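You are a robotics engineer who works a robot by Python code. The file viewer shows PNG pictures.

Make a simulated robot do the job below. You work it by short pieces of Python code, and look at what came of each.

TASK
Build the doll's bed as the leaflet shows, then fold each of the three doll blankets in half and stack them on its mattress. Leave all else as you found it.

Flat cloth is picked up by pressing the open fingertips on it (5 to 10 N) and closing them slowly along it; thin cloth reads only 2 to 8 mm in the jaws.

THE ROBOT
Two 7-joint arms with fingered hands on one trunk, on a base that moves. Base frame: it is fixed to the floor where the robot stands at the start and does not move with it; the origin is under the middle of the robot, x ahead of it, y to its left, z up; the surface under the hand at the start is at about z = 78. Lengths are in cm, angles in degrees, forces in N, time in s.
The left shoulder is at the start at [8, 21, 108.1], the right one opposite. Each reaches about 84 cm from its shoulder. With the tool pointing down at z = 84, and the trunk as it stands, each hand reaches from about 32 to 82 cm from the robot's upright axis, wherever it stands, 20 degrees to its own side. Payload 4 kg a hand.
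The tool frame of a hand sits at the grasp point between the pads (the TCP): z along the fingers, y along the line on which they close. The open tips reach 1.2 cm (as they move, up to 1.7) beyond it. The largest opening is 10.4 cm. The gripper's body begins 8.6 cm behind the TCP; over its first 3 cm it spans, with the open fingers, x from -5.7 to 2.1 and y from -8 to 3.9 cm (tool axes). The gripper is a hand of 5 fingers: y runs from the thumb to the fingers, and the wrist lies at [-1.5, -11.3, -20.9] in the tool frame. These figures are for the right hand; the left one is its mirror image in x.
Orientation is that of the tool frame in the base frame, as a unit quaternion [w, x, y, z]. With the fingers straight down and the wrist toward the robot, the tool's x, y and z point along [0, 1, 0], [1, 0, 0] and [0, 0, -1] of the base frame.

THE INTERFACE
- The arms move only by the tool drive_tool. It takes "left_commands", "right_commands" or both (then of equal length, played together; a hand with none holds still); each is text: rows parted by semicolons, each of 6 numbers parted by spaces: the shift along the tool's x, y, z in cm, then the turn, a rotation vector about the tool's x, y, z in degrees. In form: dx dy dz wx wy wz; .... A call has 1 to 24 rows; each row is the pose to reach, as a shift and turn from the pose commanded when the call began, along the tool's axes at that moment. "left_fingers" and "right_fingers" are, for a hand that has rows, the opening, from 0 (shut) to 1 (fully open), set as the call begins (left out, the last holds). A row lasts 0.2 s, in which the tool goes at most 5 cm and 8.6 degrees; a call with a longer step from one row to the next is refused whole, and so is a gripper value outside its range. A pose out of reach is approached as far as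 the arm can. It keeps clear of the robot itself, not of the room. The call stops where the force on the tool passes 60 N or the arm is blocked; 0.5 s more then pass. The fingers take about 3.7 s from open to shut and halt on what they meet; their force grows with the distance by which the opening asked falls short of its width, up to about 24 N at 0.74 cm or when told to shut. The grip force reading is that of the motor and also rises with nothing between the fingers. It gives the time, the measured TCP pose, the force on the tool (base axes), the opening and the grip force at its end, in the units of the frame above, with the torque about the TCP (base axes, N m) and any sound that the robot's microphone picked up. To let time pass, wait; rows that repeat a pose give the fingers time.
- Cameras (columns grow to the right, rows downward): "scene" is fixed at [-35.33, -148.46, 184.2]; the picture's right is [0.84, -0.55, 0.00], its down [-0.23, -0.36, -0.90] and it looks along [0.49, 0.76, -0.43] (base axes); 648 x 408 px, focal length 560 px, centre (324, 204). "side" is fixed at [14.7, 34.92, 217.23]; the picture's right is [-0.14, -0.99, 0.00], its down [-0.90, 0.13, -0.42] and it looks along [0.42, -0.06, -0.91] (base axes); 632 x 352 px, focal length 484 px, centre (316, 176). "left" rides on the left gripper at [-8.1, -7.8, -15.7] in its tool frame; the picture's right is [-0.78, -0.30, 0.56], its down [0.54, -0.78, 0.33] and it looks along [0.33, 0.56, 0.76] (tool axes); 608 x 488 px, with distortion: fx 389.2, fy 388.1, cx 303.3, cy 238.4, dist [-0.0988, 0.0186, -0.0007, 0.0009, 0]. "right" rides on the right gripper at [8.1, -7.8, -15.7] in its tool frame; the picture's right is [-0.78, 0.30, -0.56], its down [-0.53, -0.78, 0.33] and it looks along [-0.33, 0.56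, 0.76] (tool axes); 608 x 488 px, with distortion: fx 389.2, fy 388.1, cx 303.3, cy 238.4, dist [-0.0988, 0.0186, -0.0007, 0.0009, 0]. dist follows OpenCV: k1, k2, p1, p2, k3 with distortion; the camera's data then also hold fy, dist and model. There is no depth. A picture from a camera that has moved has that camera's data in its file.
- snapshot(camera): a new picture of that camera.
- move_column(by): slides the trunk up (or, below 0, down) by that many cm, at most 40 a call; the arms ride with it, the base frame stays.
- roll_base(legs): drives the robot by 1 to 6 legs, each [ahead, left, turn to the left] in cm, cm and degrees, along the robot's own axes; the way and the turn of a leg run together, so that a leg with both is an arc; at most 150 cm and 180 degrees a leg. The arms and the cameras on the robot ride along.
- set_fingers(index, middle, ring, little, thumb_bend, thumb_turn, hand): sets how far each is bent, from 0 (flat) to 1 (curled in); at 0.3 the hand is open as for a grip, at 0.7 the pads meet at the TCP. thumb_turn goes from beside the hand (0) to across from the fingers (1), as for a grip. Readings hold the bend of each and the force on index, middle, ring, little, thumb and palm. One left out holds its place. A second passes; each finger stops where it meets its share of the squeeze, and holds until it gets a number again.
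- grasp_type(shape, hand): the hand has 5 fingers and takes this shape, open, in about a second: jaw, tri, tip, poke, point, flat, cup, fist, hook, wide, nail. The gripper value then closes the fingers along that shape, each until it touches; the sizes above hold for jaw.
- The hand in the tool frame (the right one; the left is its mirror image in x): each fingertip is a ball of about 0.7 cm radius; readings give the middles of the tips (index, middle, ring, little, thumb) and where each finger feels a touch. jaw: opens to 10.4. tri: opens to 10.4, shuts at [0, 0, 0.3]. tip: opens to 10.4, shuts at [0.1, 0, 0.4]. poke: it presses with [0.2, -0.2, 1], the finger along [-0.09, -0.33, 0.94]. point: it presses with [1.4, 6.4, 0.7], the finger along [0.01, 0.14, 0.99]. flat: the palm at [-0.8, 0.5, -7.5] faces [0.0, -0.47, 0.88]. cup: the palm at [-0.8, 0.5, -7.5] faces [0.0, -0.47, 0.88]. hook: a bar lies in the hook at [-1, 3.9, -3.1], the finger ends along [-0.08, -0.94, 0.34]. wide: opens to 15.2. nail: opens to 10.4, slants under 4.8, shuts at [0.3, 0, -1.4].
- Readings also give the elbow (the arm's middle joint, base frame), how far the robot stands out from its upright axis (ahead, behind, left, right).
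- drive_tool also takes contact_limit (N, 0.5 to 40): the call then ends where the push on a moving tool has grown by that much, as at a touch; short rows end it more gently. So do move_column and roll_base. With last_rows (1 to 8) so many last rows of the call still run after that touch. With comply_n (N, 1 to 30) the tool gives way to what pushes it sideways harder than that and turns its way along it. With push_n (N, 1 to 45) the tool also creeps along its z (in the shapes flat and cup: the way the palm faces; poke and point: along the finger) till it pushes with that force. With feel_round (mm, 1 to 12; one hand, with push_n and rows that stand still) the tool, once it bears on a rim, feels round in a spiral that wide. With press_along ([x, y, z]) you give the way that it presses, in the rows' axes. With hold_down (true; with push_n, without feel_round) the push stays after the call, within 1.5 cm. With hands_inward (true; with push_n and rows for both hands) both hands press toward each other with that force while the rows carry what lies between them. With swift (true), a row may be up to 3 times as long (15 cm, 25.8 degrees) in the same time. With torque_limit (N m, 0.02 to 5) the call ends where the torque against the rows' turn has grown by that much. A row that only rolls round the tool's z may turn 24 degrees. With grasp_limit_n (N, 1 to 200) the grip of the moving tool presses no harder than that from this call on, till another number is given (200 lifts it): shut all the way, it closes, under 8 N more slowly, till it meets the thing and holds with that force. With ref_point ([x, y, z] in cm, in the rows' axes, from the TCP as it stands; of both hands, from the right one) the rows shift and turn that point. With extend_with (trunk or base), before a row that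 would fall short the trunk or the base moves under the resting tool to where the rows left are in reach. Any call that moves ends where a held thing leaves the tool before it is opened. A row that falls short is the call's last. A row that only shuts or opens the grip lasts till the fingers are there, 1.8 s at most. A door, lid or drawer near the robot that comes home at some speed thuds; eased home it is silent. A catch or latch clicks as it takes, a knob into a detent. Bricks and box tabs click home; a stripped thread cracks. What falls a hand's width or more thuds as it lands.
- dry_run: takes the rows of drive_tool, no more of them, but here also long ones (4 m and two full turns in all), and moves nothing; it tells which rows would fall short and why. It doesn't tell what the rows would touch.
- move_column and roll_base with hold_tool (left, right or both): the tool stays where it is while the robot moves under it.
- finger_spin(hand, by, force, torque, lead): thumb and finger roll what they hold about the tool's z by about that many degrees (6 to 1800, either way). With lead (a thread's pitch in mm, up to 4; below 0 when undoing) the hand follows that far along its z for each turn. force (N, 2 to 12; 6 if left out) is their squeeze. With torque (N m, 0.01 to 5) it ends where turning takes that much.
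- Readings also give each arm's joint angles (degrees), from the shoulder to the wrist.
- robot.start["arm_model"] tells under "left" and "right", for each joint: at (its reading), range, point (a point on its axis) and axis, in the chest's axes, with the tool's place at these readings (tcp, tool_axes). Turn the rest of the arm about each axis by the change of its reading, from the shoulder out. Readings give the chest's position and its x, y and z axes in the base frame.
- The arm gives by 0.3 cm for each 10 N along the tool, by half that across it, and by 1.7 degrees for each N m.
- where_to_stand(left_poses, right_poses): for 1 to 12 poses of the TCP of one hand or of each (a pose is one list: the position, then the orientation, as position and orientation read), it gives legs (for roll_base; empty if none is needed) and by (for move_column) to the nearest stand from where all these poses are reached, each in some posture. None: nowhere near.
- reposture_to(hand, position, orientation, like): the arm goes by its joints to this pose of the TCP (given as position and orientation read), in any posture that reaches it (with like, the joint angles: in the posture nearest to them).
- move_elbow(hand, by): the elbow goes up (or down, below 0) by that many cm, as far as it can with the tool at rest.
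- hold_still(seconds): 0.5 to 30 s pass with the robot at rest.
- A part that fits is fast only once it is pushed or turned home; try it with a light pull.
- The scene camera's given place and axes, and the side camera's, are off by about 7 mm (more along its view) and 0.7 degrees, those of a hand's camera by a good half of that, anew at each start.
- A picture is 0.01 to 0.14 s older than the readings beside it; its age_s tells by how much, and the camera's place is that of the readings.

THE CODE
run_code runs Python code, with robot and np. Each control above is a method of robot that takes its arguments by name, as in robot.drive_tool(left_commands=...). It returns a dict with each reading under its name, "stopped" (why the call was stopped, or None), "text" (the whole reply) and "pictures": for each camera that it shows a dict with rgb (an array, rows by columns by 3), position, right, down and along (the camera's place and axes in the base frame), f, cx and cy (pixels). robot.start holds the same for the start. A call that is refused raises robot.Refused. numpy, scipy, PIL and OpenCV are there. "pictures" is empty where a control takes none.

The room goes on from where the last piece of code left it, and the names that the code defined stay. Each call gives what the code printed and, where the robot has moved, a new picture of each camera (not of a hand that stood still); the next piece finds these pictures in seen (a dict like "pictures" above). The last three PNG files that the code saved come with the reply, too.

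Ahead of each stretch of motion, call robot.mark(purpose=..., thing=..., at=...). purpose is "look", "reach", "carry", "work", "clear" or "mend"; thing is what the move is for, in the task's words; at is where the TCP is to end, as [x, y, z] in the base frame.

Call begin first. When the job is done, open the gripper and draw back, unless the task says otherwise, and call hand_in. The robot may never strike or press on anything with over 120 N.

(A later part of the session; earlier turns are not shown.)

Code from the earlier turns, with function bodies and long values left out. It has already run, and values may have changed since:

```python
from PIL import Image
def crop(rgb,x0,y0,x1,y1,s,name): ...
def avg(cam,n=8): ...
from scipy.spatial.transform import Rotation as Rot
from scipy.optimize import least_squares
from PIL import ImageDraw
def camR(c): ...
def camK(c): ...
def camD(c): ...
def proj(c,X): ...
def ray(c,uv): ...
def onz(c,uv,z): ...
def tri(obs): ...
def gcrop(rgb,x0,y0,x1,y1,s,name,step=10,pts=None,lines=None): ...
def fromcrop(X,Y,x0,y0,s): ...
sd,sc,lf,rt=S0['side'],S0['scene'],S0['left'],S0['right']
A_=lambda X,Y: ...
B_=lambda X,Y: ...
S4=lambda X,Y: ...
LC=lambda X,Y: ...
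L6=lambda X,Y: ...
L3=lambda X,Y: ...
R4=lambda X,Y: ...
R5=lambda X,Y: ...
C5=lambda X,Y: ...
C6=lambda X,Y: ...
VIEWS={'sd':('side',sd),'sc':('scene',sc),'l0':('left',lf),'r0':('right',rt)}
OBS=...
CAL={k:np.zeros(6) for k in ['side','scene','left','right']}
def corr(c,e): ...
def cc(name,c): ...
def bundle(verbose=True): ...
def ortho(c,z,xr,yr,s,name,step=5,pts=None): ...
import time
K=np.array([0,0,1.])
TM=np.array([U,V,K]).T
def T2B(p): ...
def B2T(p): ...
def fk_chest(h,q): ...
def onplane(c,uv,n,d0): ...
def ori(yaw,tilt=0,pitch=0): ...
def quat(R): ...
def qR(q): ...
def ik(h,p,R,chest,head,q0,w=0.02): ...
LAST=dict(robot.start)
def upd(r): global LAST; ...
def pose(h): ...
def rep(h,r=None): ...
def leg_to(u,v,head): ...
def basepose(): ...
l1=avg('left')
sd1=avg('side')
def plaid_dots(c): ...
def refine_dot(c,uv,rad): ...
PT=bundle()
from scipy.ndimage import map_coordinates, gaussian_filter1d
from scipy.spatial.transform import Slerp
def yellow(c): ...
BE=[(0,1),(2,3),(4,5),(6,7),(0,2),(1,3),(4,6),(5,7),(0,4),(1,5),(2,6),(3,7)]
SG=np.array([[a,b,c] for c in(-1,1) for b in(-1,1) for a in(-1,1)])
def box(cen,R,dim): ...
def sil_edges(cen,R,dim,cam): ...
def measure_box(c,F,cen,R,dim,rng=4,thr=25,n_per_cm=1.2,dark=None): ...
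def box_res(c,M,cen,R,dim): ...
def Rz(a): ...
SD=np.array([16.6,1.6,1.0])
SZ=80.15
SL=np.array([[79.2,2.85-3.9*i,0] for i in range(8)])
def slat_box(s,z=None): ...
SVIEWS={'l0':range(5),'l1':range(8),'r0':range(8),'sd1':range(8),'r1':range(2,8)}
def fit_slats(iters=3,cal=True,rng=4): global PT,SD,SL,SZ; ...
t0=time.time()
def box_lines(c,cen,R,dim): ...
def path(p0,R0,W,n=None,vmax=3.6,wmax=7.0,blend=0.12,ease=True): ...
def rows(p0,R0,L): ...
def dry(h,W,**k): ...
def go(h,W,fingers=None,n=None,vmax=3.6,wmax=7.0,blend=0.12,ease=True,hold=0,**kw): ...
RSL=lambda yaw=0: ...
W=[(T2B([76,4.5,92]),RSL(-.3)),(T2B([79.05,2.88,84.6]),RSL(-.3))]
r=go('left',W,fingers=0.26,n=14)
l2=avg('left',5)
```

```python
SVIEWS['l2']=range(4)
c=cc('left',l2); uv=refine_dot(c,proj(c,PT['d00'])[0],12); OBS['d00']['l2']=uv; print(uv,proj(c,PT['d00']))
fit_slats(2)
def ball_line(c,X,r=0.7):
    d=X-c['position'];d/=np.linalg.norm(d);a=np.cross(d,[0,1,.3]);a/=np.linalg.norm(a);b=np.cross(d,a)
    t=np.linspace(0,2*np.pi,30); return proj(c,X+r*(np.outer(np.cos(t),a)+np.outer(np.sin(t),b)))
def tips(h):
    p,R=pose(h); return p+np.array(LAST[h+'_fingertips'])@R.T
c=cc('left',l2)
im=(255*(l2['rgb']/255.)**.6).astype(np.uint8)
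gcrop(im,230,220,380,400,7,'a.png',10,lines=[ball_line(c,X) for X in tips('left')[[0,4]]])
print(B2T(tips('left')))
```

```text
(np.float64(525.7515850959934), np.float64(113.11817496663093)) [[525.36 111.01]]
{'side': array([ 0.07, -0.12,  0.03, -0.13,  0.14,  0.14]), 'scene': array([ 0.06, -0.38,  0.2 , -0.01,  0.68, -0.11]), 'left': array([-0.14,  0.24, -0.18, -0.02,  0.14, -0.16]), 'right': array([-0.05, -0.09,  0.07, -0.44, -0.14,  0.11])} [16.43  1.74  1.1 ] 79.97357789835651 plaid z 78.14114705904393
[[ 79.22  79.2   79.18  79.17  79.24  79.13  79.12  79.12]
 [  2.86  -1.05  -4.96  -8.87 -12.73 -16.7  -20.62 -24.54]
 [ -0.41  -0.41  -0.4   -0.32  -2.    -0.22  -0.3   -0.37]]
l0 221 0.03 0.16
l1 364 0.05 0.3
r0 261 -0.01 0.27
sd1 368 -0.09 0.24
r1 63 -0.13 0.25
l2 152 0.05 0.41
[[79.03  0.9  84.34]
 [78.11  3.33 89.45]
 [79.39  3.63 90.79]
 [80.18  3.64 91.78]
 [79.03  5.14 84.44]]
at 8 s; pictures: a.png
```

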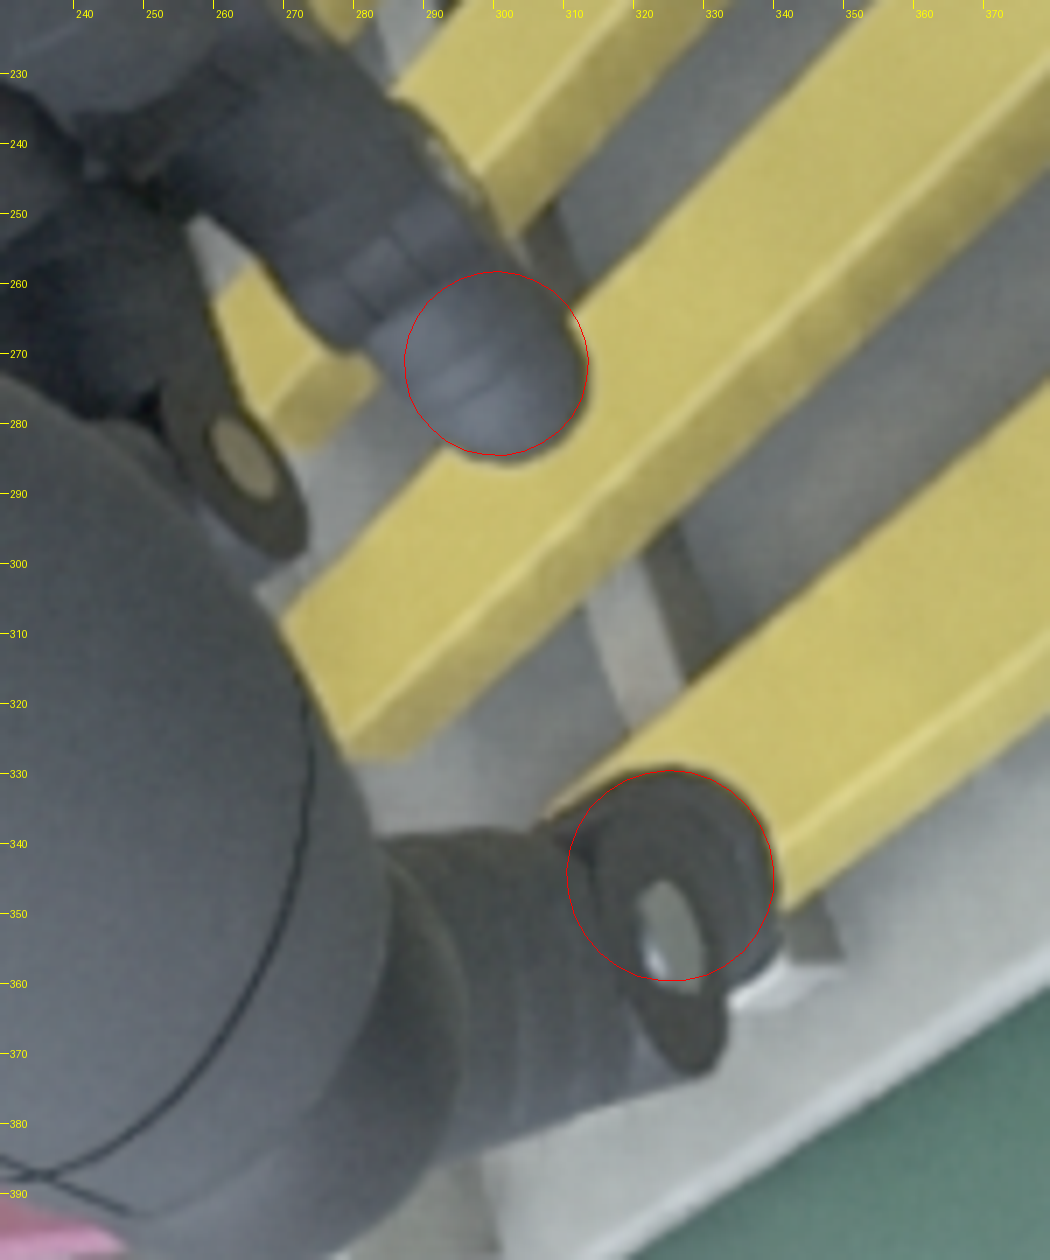

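```python
BP=dict(cu=87.5,cv=38.45,yaw=0.0,a=8.08,b=15.7,P=2.6,zb=87.5,zp=90.8,z0=78.05,ro=9.38,ri=8.55,zr=85.8,zlo=80.8,li=7.2,zl=82.9,zt=83.8,pitch=3.5,nw=2.1,ew=0.4,zc=84.2,ci=1.3,cs=0.5)
def bed_boxes(p):
    B=[]
    def add(u0,u1,v0,v1,z0,z1,t): B.append((np.array([min(u0,u1),min(v0,v1),z0]),np.array([max(u0,u1),max(v0,v1),z1]),t))
    a,b,P=p['a'],p['b'],p['P']
    for su in(-1,1):
        for sv in(-1,1):
            add(su*(a-P/2),su*(a+P/2),sv*(b-P/2),sv*(b+P/2),p['z0'],p['zp'] if sv>0 else p['zb'],'post')
        add(su*p['ri'],su*p['ro'],-(b-P/2),b-P/2,p['zlo'],p['zr'],'rail')
        add(su*p['li'],su*p['ri'],-(b-P/2),b-P/2,p['zlo'],p['zl'],'ledge')
        for k in range(-3,4):
            w=(p['pitch']-p['nw'])/2; add(su*p['li'],su*p['ri'],k*p['pitch']-w,k*p['pitch']+w,p['zl'],p['zt'],'tooth')
        for sv in(-1,1):
            e=3.5*p['pitch']+p['nw']/2; add(su*p['li'],su*p['ri'],sv*e,sv*(e+p['ew']),p['zl'],p['zt'],'tooth')
    for sv in(-1,1):
        for s in(-1,1): add(-(a-P/2),a-P/2,sv*b+s*p['cs'],sv*b+s*p['ci'],p['zlo'],p['zc'],'cross')
    return B
def bedR(p): return Rz(p['yaw'])@TM
def bed2B(p,X): return T2B([p['cu'],p['cv'],0])+np.array(X)@bedR(p).T
def B2bed(p,X): return (np.array(X)-T2B([p['cu'],p['cv'],0]))@bedR(p)
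def bed_corners(p): return np.array([[(lo+hi)/2+s*(hi-lo)/2 for s in SG] for lo,hi,_ in bed_boxes(p)])
def bed_samples(p,c,step=0.25,extra=[]):
    B=bed_boxes(p); C=bed_corners(p); cam=B2bed(p,c['position']); S=[]
    for k in range(len(B)):
        for i,j in BE:
            L=np.linalg.norm(C[k,i]-C[k,j]); n=max(2,int(L/step))
            S+=[(k,i,j,t) for t in (np.arange(n)+.5)/n]
    X=np.array([C[k,i]*(1-t)+C[k,j]*t for k,i,j,t in S]); d=cam-X; vis=np.ones(len(X),bool)
    for lo,hi,_ in B+extra:
        t1=(lo+.01-X)/d;t2=(hi-.01-X)/d; tn=np.minimum(t1,t2).max(1);tf=np.maximum(t1,t2).min(1); vis&=~((tf>tn)&(tf>0)&(tn<1))
    return [s for s,v in zip(S,vis) if v],X[vis]
def bed_overlay(c,x0,y0,x1,y1,s,name,p=None,gam=.8,lines=None):
    p=p or BP; S,X=bed_samples(p,c,0.12); X=bed2B(p,X); Y=(X-c['position'])@camR(c); X=X[(Y[:,2]>2)&(np.hypot(Y[:,0],Y[:,1])<1.3*Y[:,2])]; uv=proj(c,X)
    gcrop((255*(c['rgb']/255.)**gam).astype(np.uint8),x0,y0,x1,y1,s,name,10 if s>4 else 20,lines=lines); im=Image.open(name); d=ImageDraw.Draw(im)
    for u,v in uv: d.point(((u-x0+.5)*s,(v-y0+.5)*s),fill=(0,0,255))
    im.save(name)
bed_overlay(cc('side',sd1),135,130,285,245,9,'a.png')
bed_overlay(cc('left',l1),110,290,330,488,6,'b.png')
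bed_overlay(cc('left',lf),200,110,320,230,10,'c.png')
```

```text
at 8 s; pictures: a.png, b.png, c.png
```

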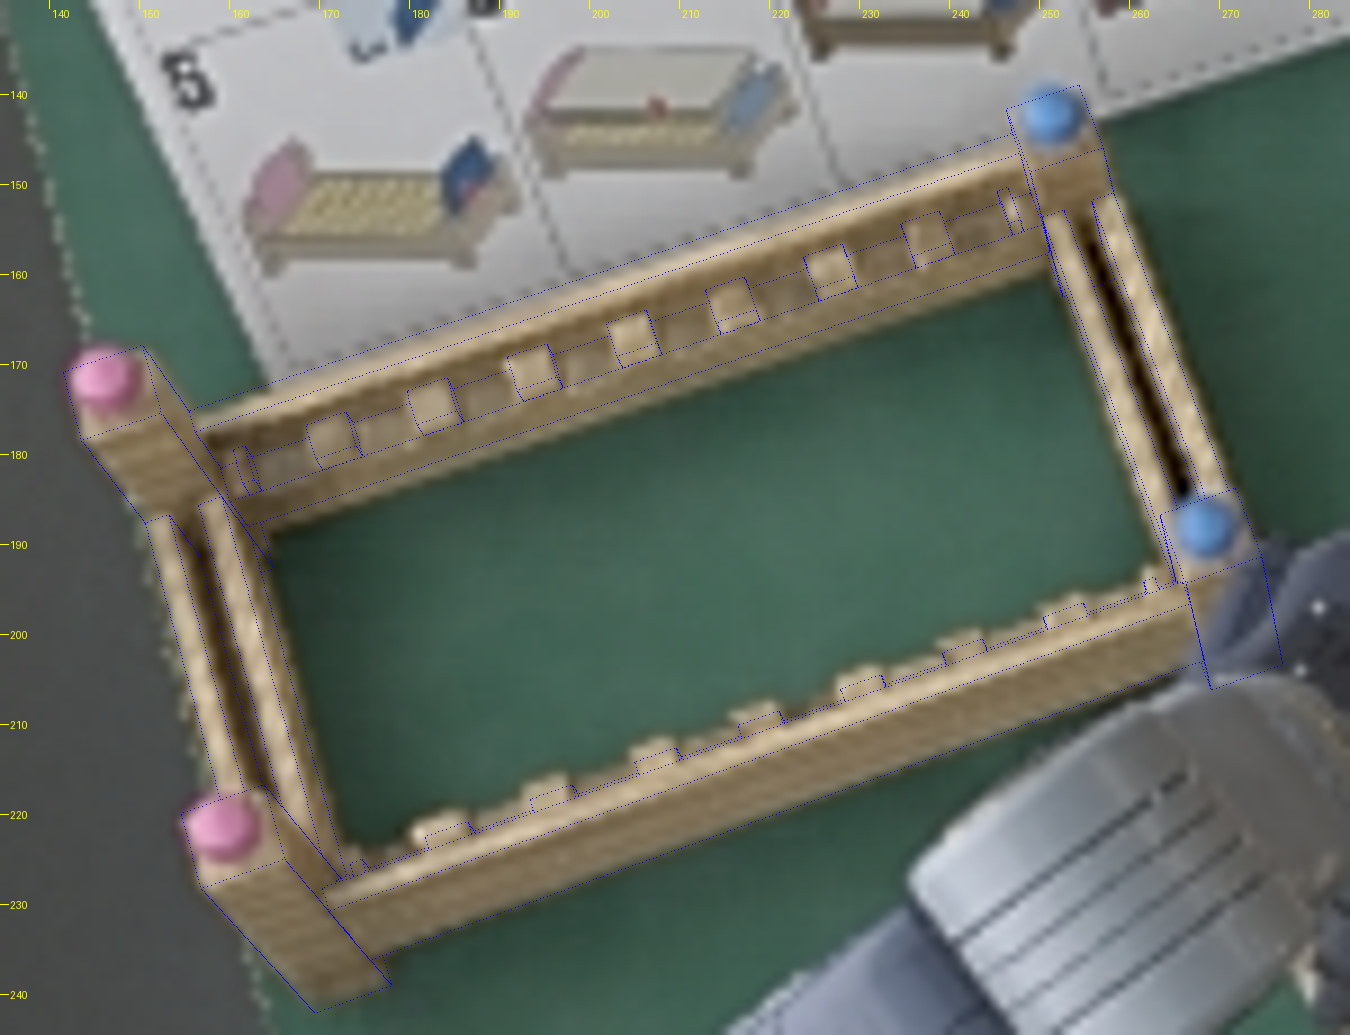

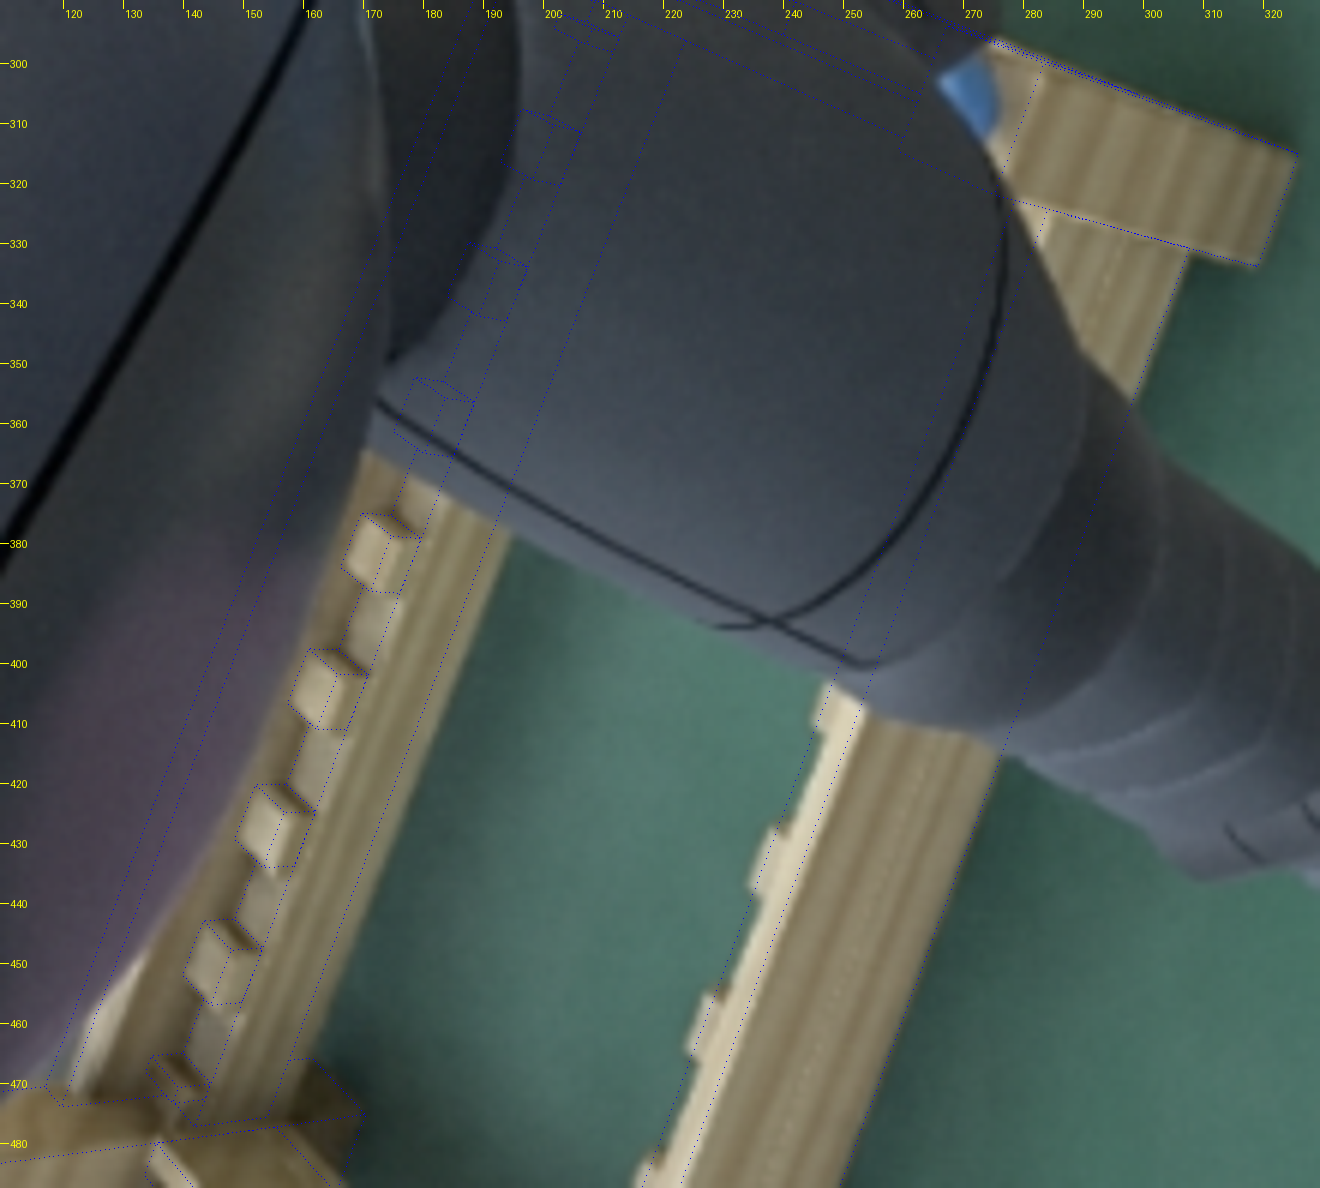

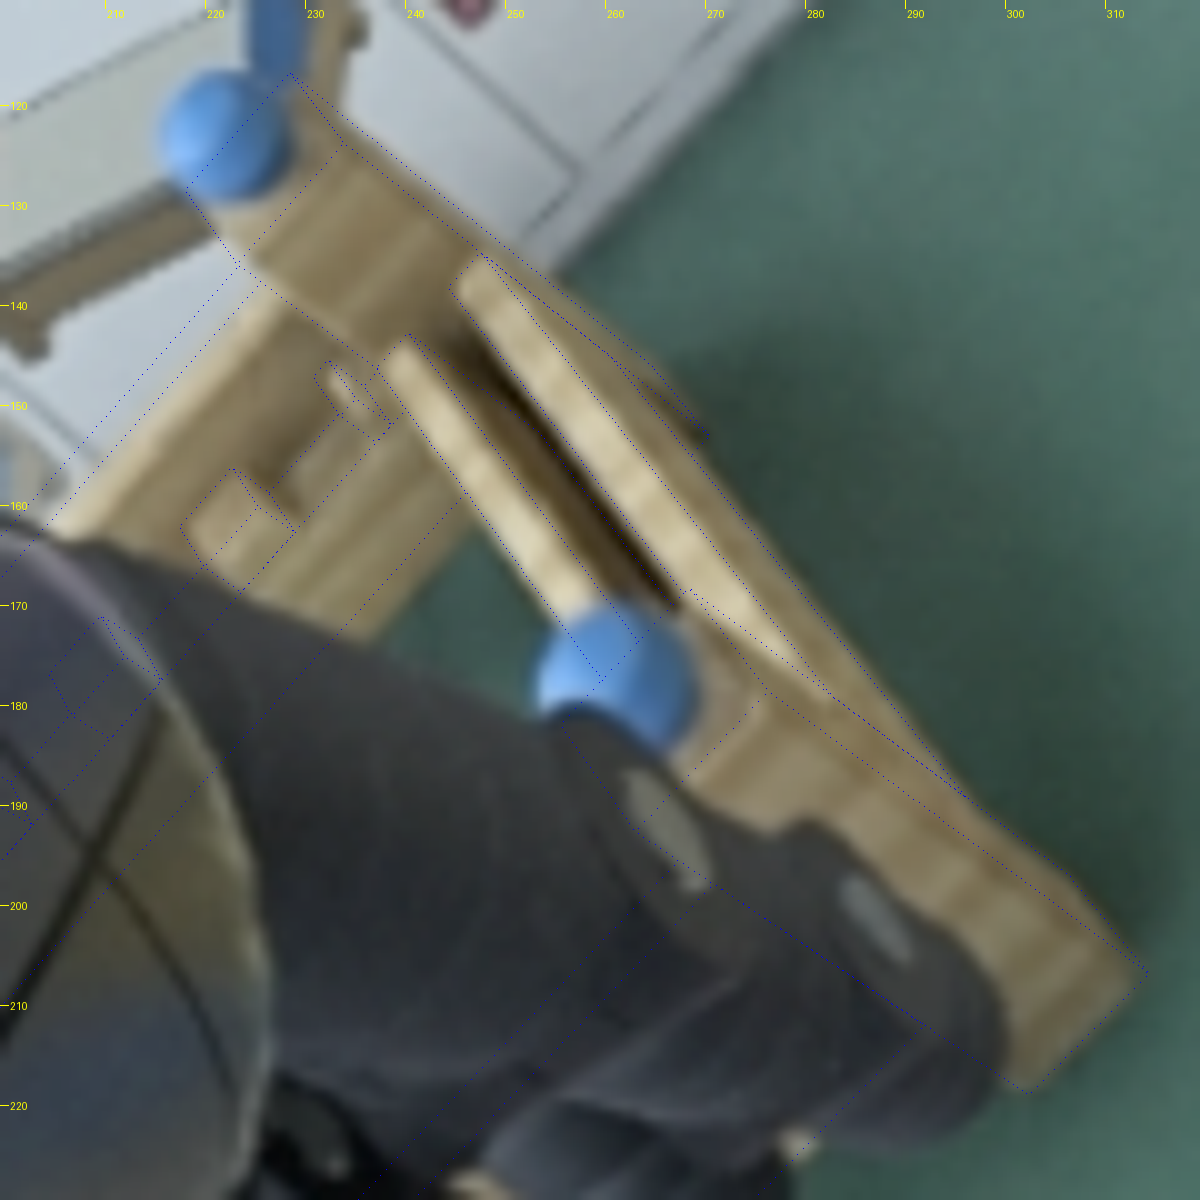

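```python
def shut(h,f=0.0,n=1,**kw):
    r=upd(robot.drive_tool(**{h+'_commands':'; '.join(['0 0 0 0 0 0']*n),h+'_fingers':f},**kw)); rep(h); print('   tips',r[h+'_fingertips'][0],r[h+'_fingertips'][4])
    ex=[l for l in r['text'].split('\n') if not l.startswith(('left_','right_','clock','trunk travel','robot x','stands out','chest','left joints','right joints'))]
    if ex: print('   ',ex)
    return r
s=SL[0]
r=go('left',[(T2B([s[0]-.11,s[1]-.02,80.52]),RSL(s[2]))],n=5,vmax=1.5)
r=shut('left',0.0,1,grasp_limit_n=8)
l3=avg('left',5); c=cc('left',l3)
gcrop(l3['rgb'],200,120,520,400,4,'a.png',20,lines=box_lines(c,*slat_box(SL[0]),SD)+[ball_line(c,X) for X in tips('left')[[0,4]]])
print(B2T(tips('left')[[0,4]]))
```

```text
left T [79.05  2.84 80.5 ] y [-0.006, -1.0, 0.0] z [0.343, -0.002, -0.939] F [-1.2 -1.9 -1.3] open 2.64 grip 0.0 ff [0.1, 0.0, 0.0, 0.0, 0.0, 0.1] q [42.5, 71.8, -72.8, 57.0, 74.1, -53.0, -44.5] stopped None t 8.8
    ["left joints allow a turn about the tool's z of: [50.0, -150.0]"]
left T [79.03  2.83 80.51] y [-0.008, -1.0, 0.0] z [0.345, -0.003, -0.939] F [-1.  -2.  -1.1] open 1.48 grip 7.9 ff [7.8, 0.0, 0.0, 0.0, 7.9, 0.1] q [42.5, 71.8, -72.8, 57.0, 74.1, -53.0, -44.5] stopped None t 10.1
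   tips [-0.15, 1.24, 0.42] [-0.04, -1.6, 0.21]
[[79.03  1.59 80.06]
 [79.08  4.43 80.3 ]]
at 10 s; pictures: scene, left, side, a.png
```

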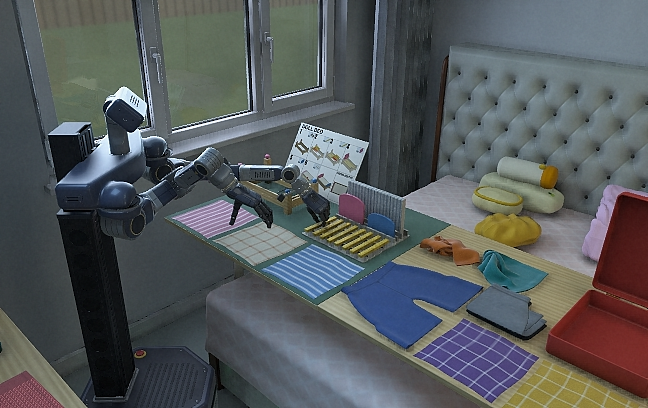

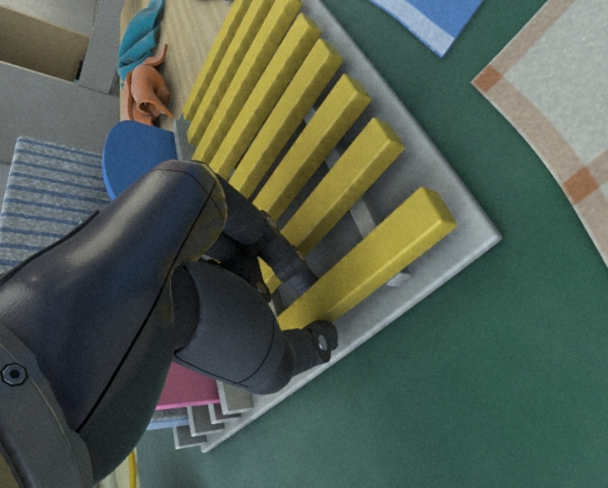

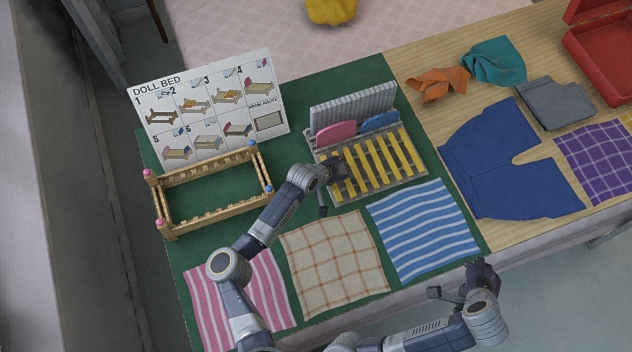

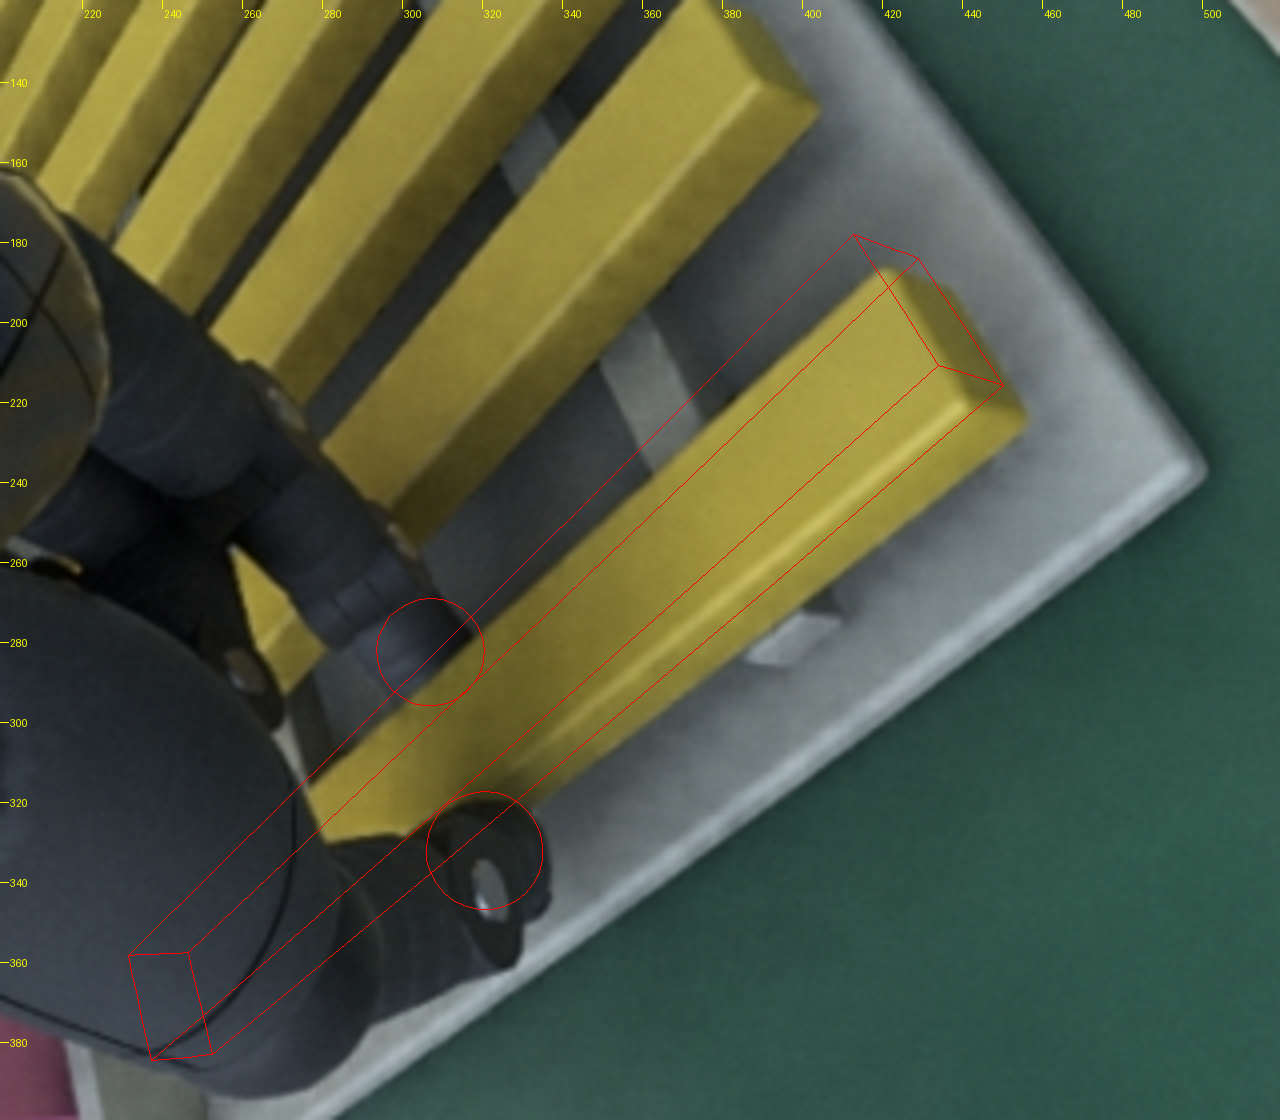

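```python
robot.mark(purpose='carry',thing='first slat',at=T2B([87.4,50.7,84.5]).tolist())
p,R=pose('left'); pt=B2T(p)
r=go('left',[(T2B(pt+[0,0,5]),R),(T2B([82,13,94.5]),RSL(2)),(T2B([87,30,95]),RSL(2)),(T2B([87.3,45,92]),RSL(2))],vmax=4.0)
l4=avg('left',6); sd4=avg('side',4); VIEWS['l4']=('left',l4); P4=pose('left')
print(r['left_fingertips'])
bed_overlay(cc('left',l4),0,0,608,488,2.4,'a.png')
```

```text
left T [87.29 45.01 91.88] y [0.04, -0.999, 0.004] z [0.337, 0.01, -0.941] F [-0.2 -2.  -0.4] open 1.33 grip 7.9 ff [7.6, 0.0, 0.0, 0.0, 7.6, 0.0] q [80.2, 82.6, -56.3, 41.7, 95.7, -85.7, -91.2] stopped None t 13.6
    ["left joints allow a turn about the tool's z of: [30.0, -240.0]"]
[[-0.15, 1.24, 0.42], [0.8, -0.22, -5.94], [2.54, -0.45, -6.59], [3.74, -0.48, -6.93], [-0.15, -1.68, 0.37]]
at 14 s; pictures: scene, left, side, a.png
```

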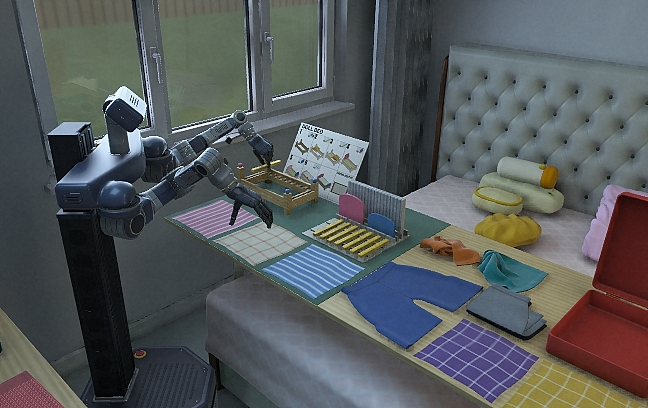

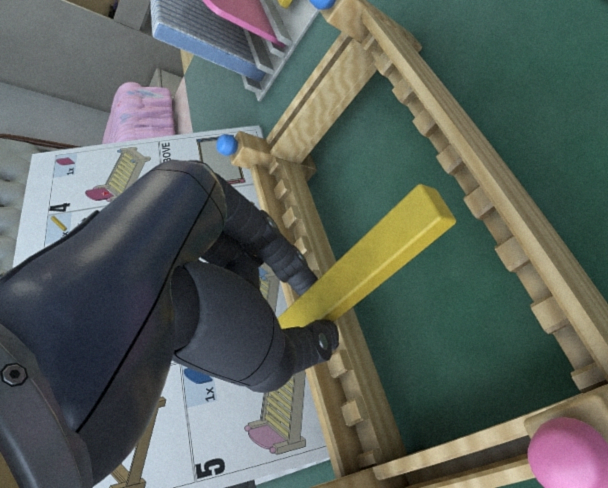

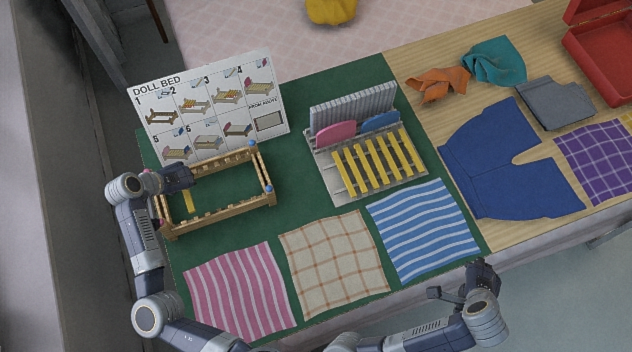

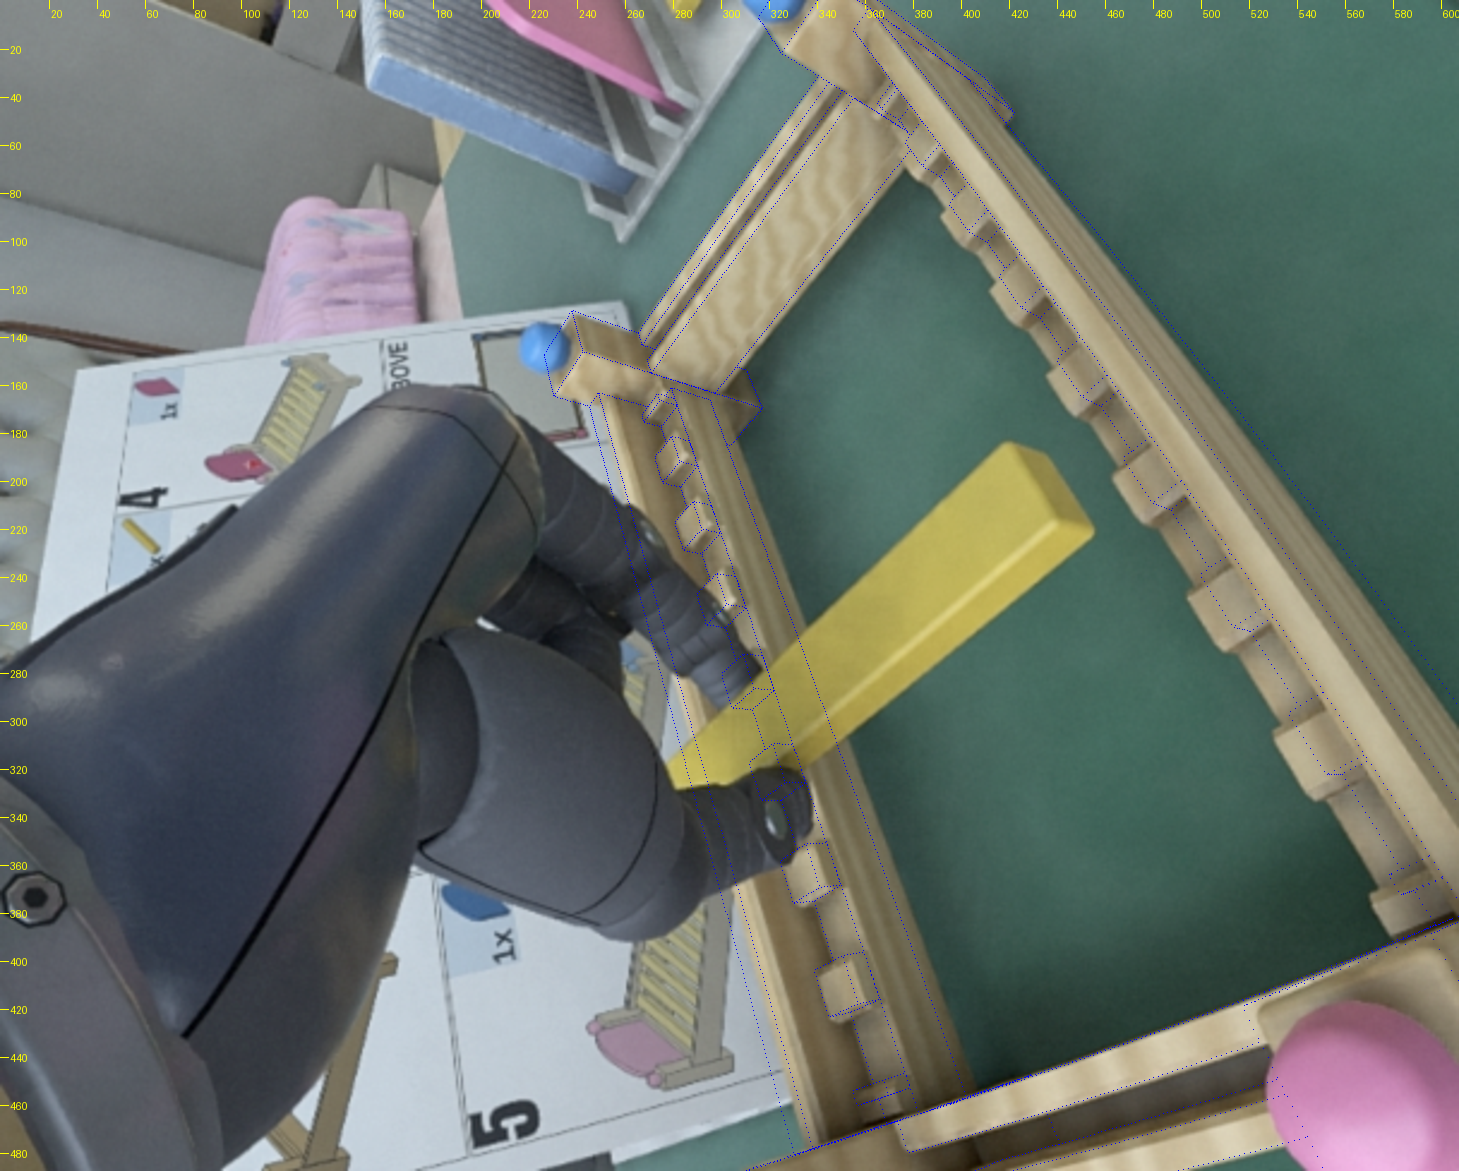

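```python
G=lambda c,g=.8:(255*(c['rgb']/255.)**g).astype(np.uint8)
gcrop(G(l4),440,170,608,420,6,'a.png',10)
gcrop(G(l4),300,330,480,488,8,'b.png',10)
gcrop(G(l4),210,0,450,250,5,'c.png',10)
```

```text
at 14 s; pictures: a.png, b.png, c.png
```

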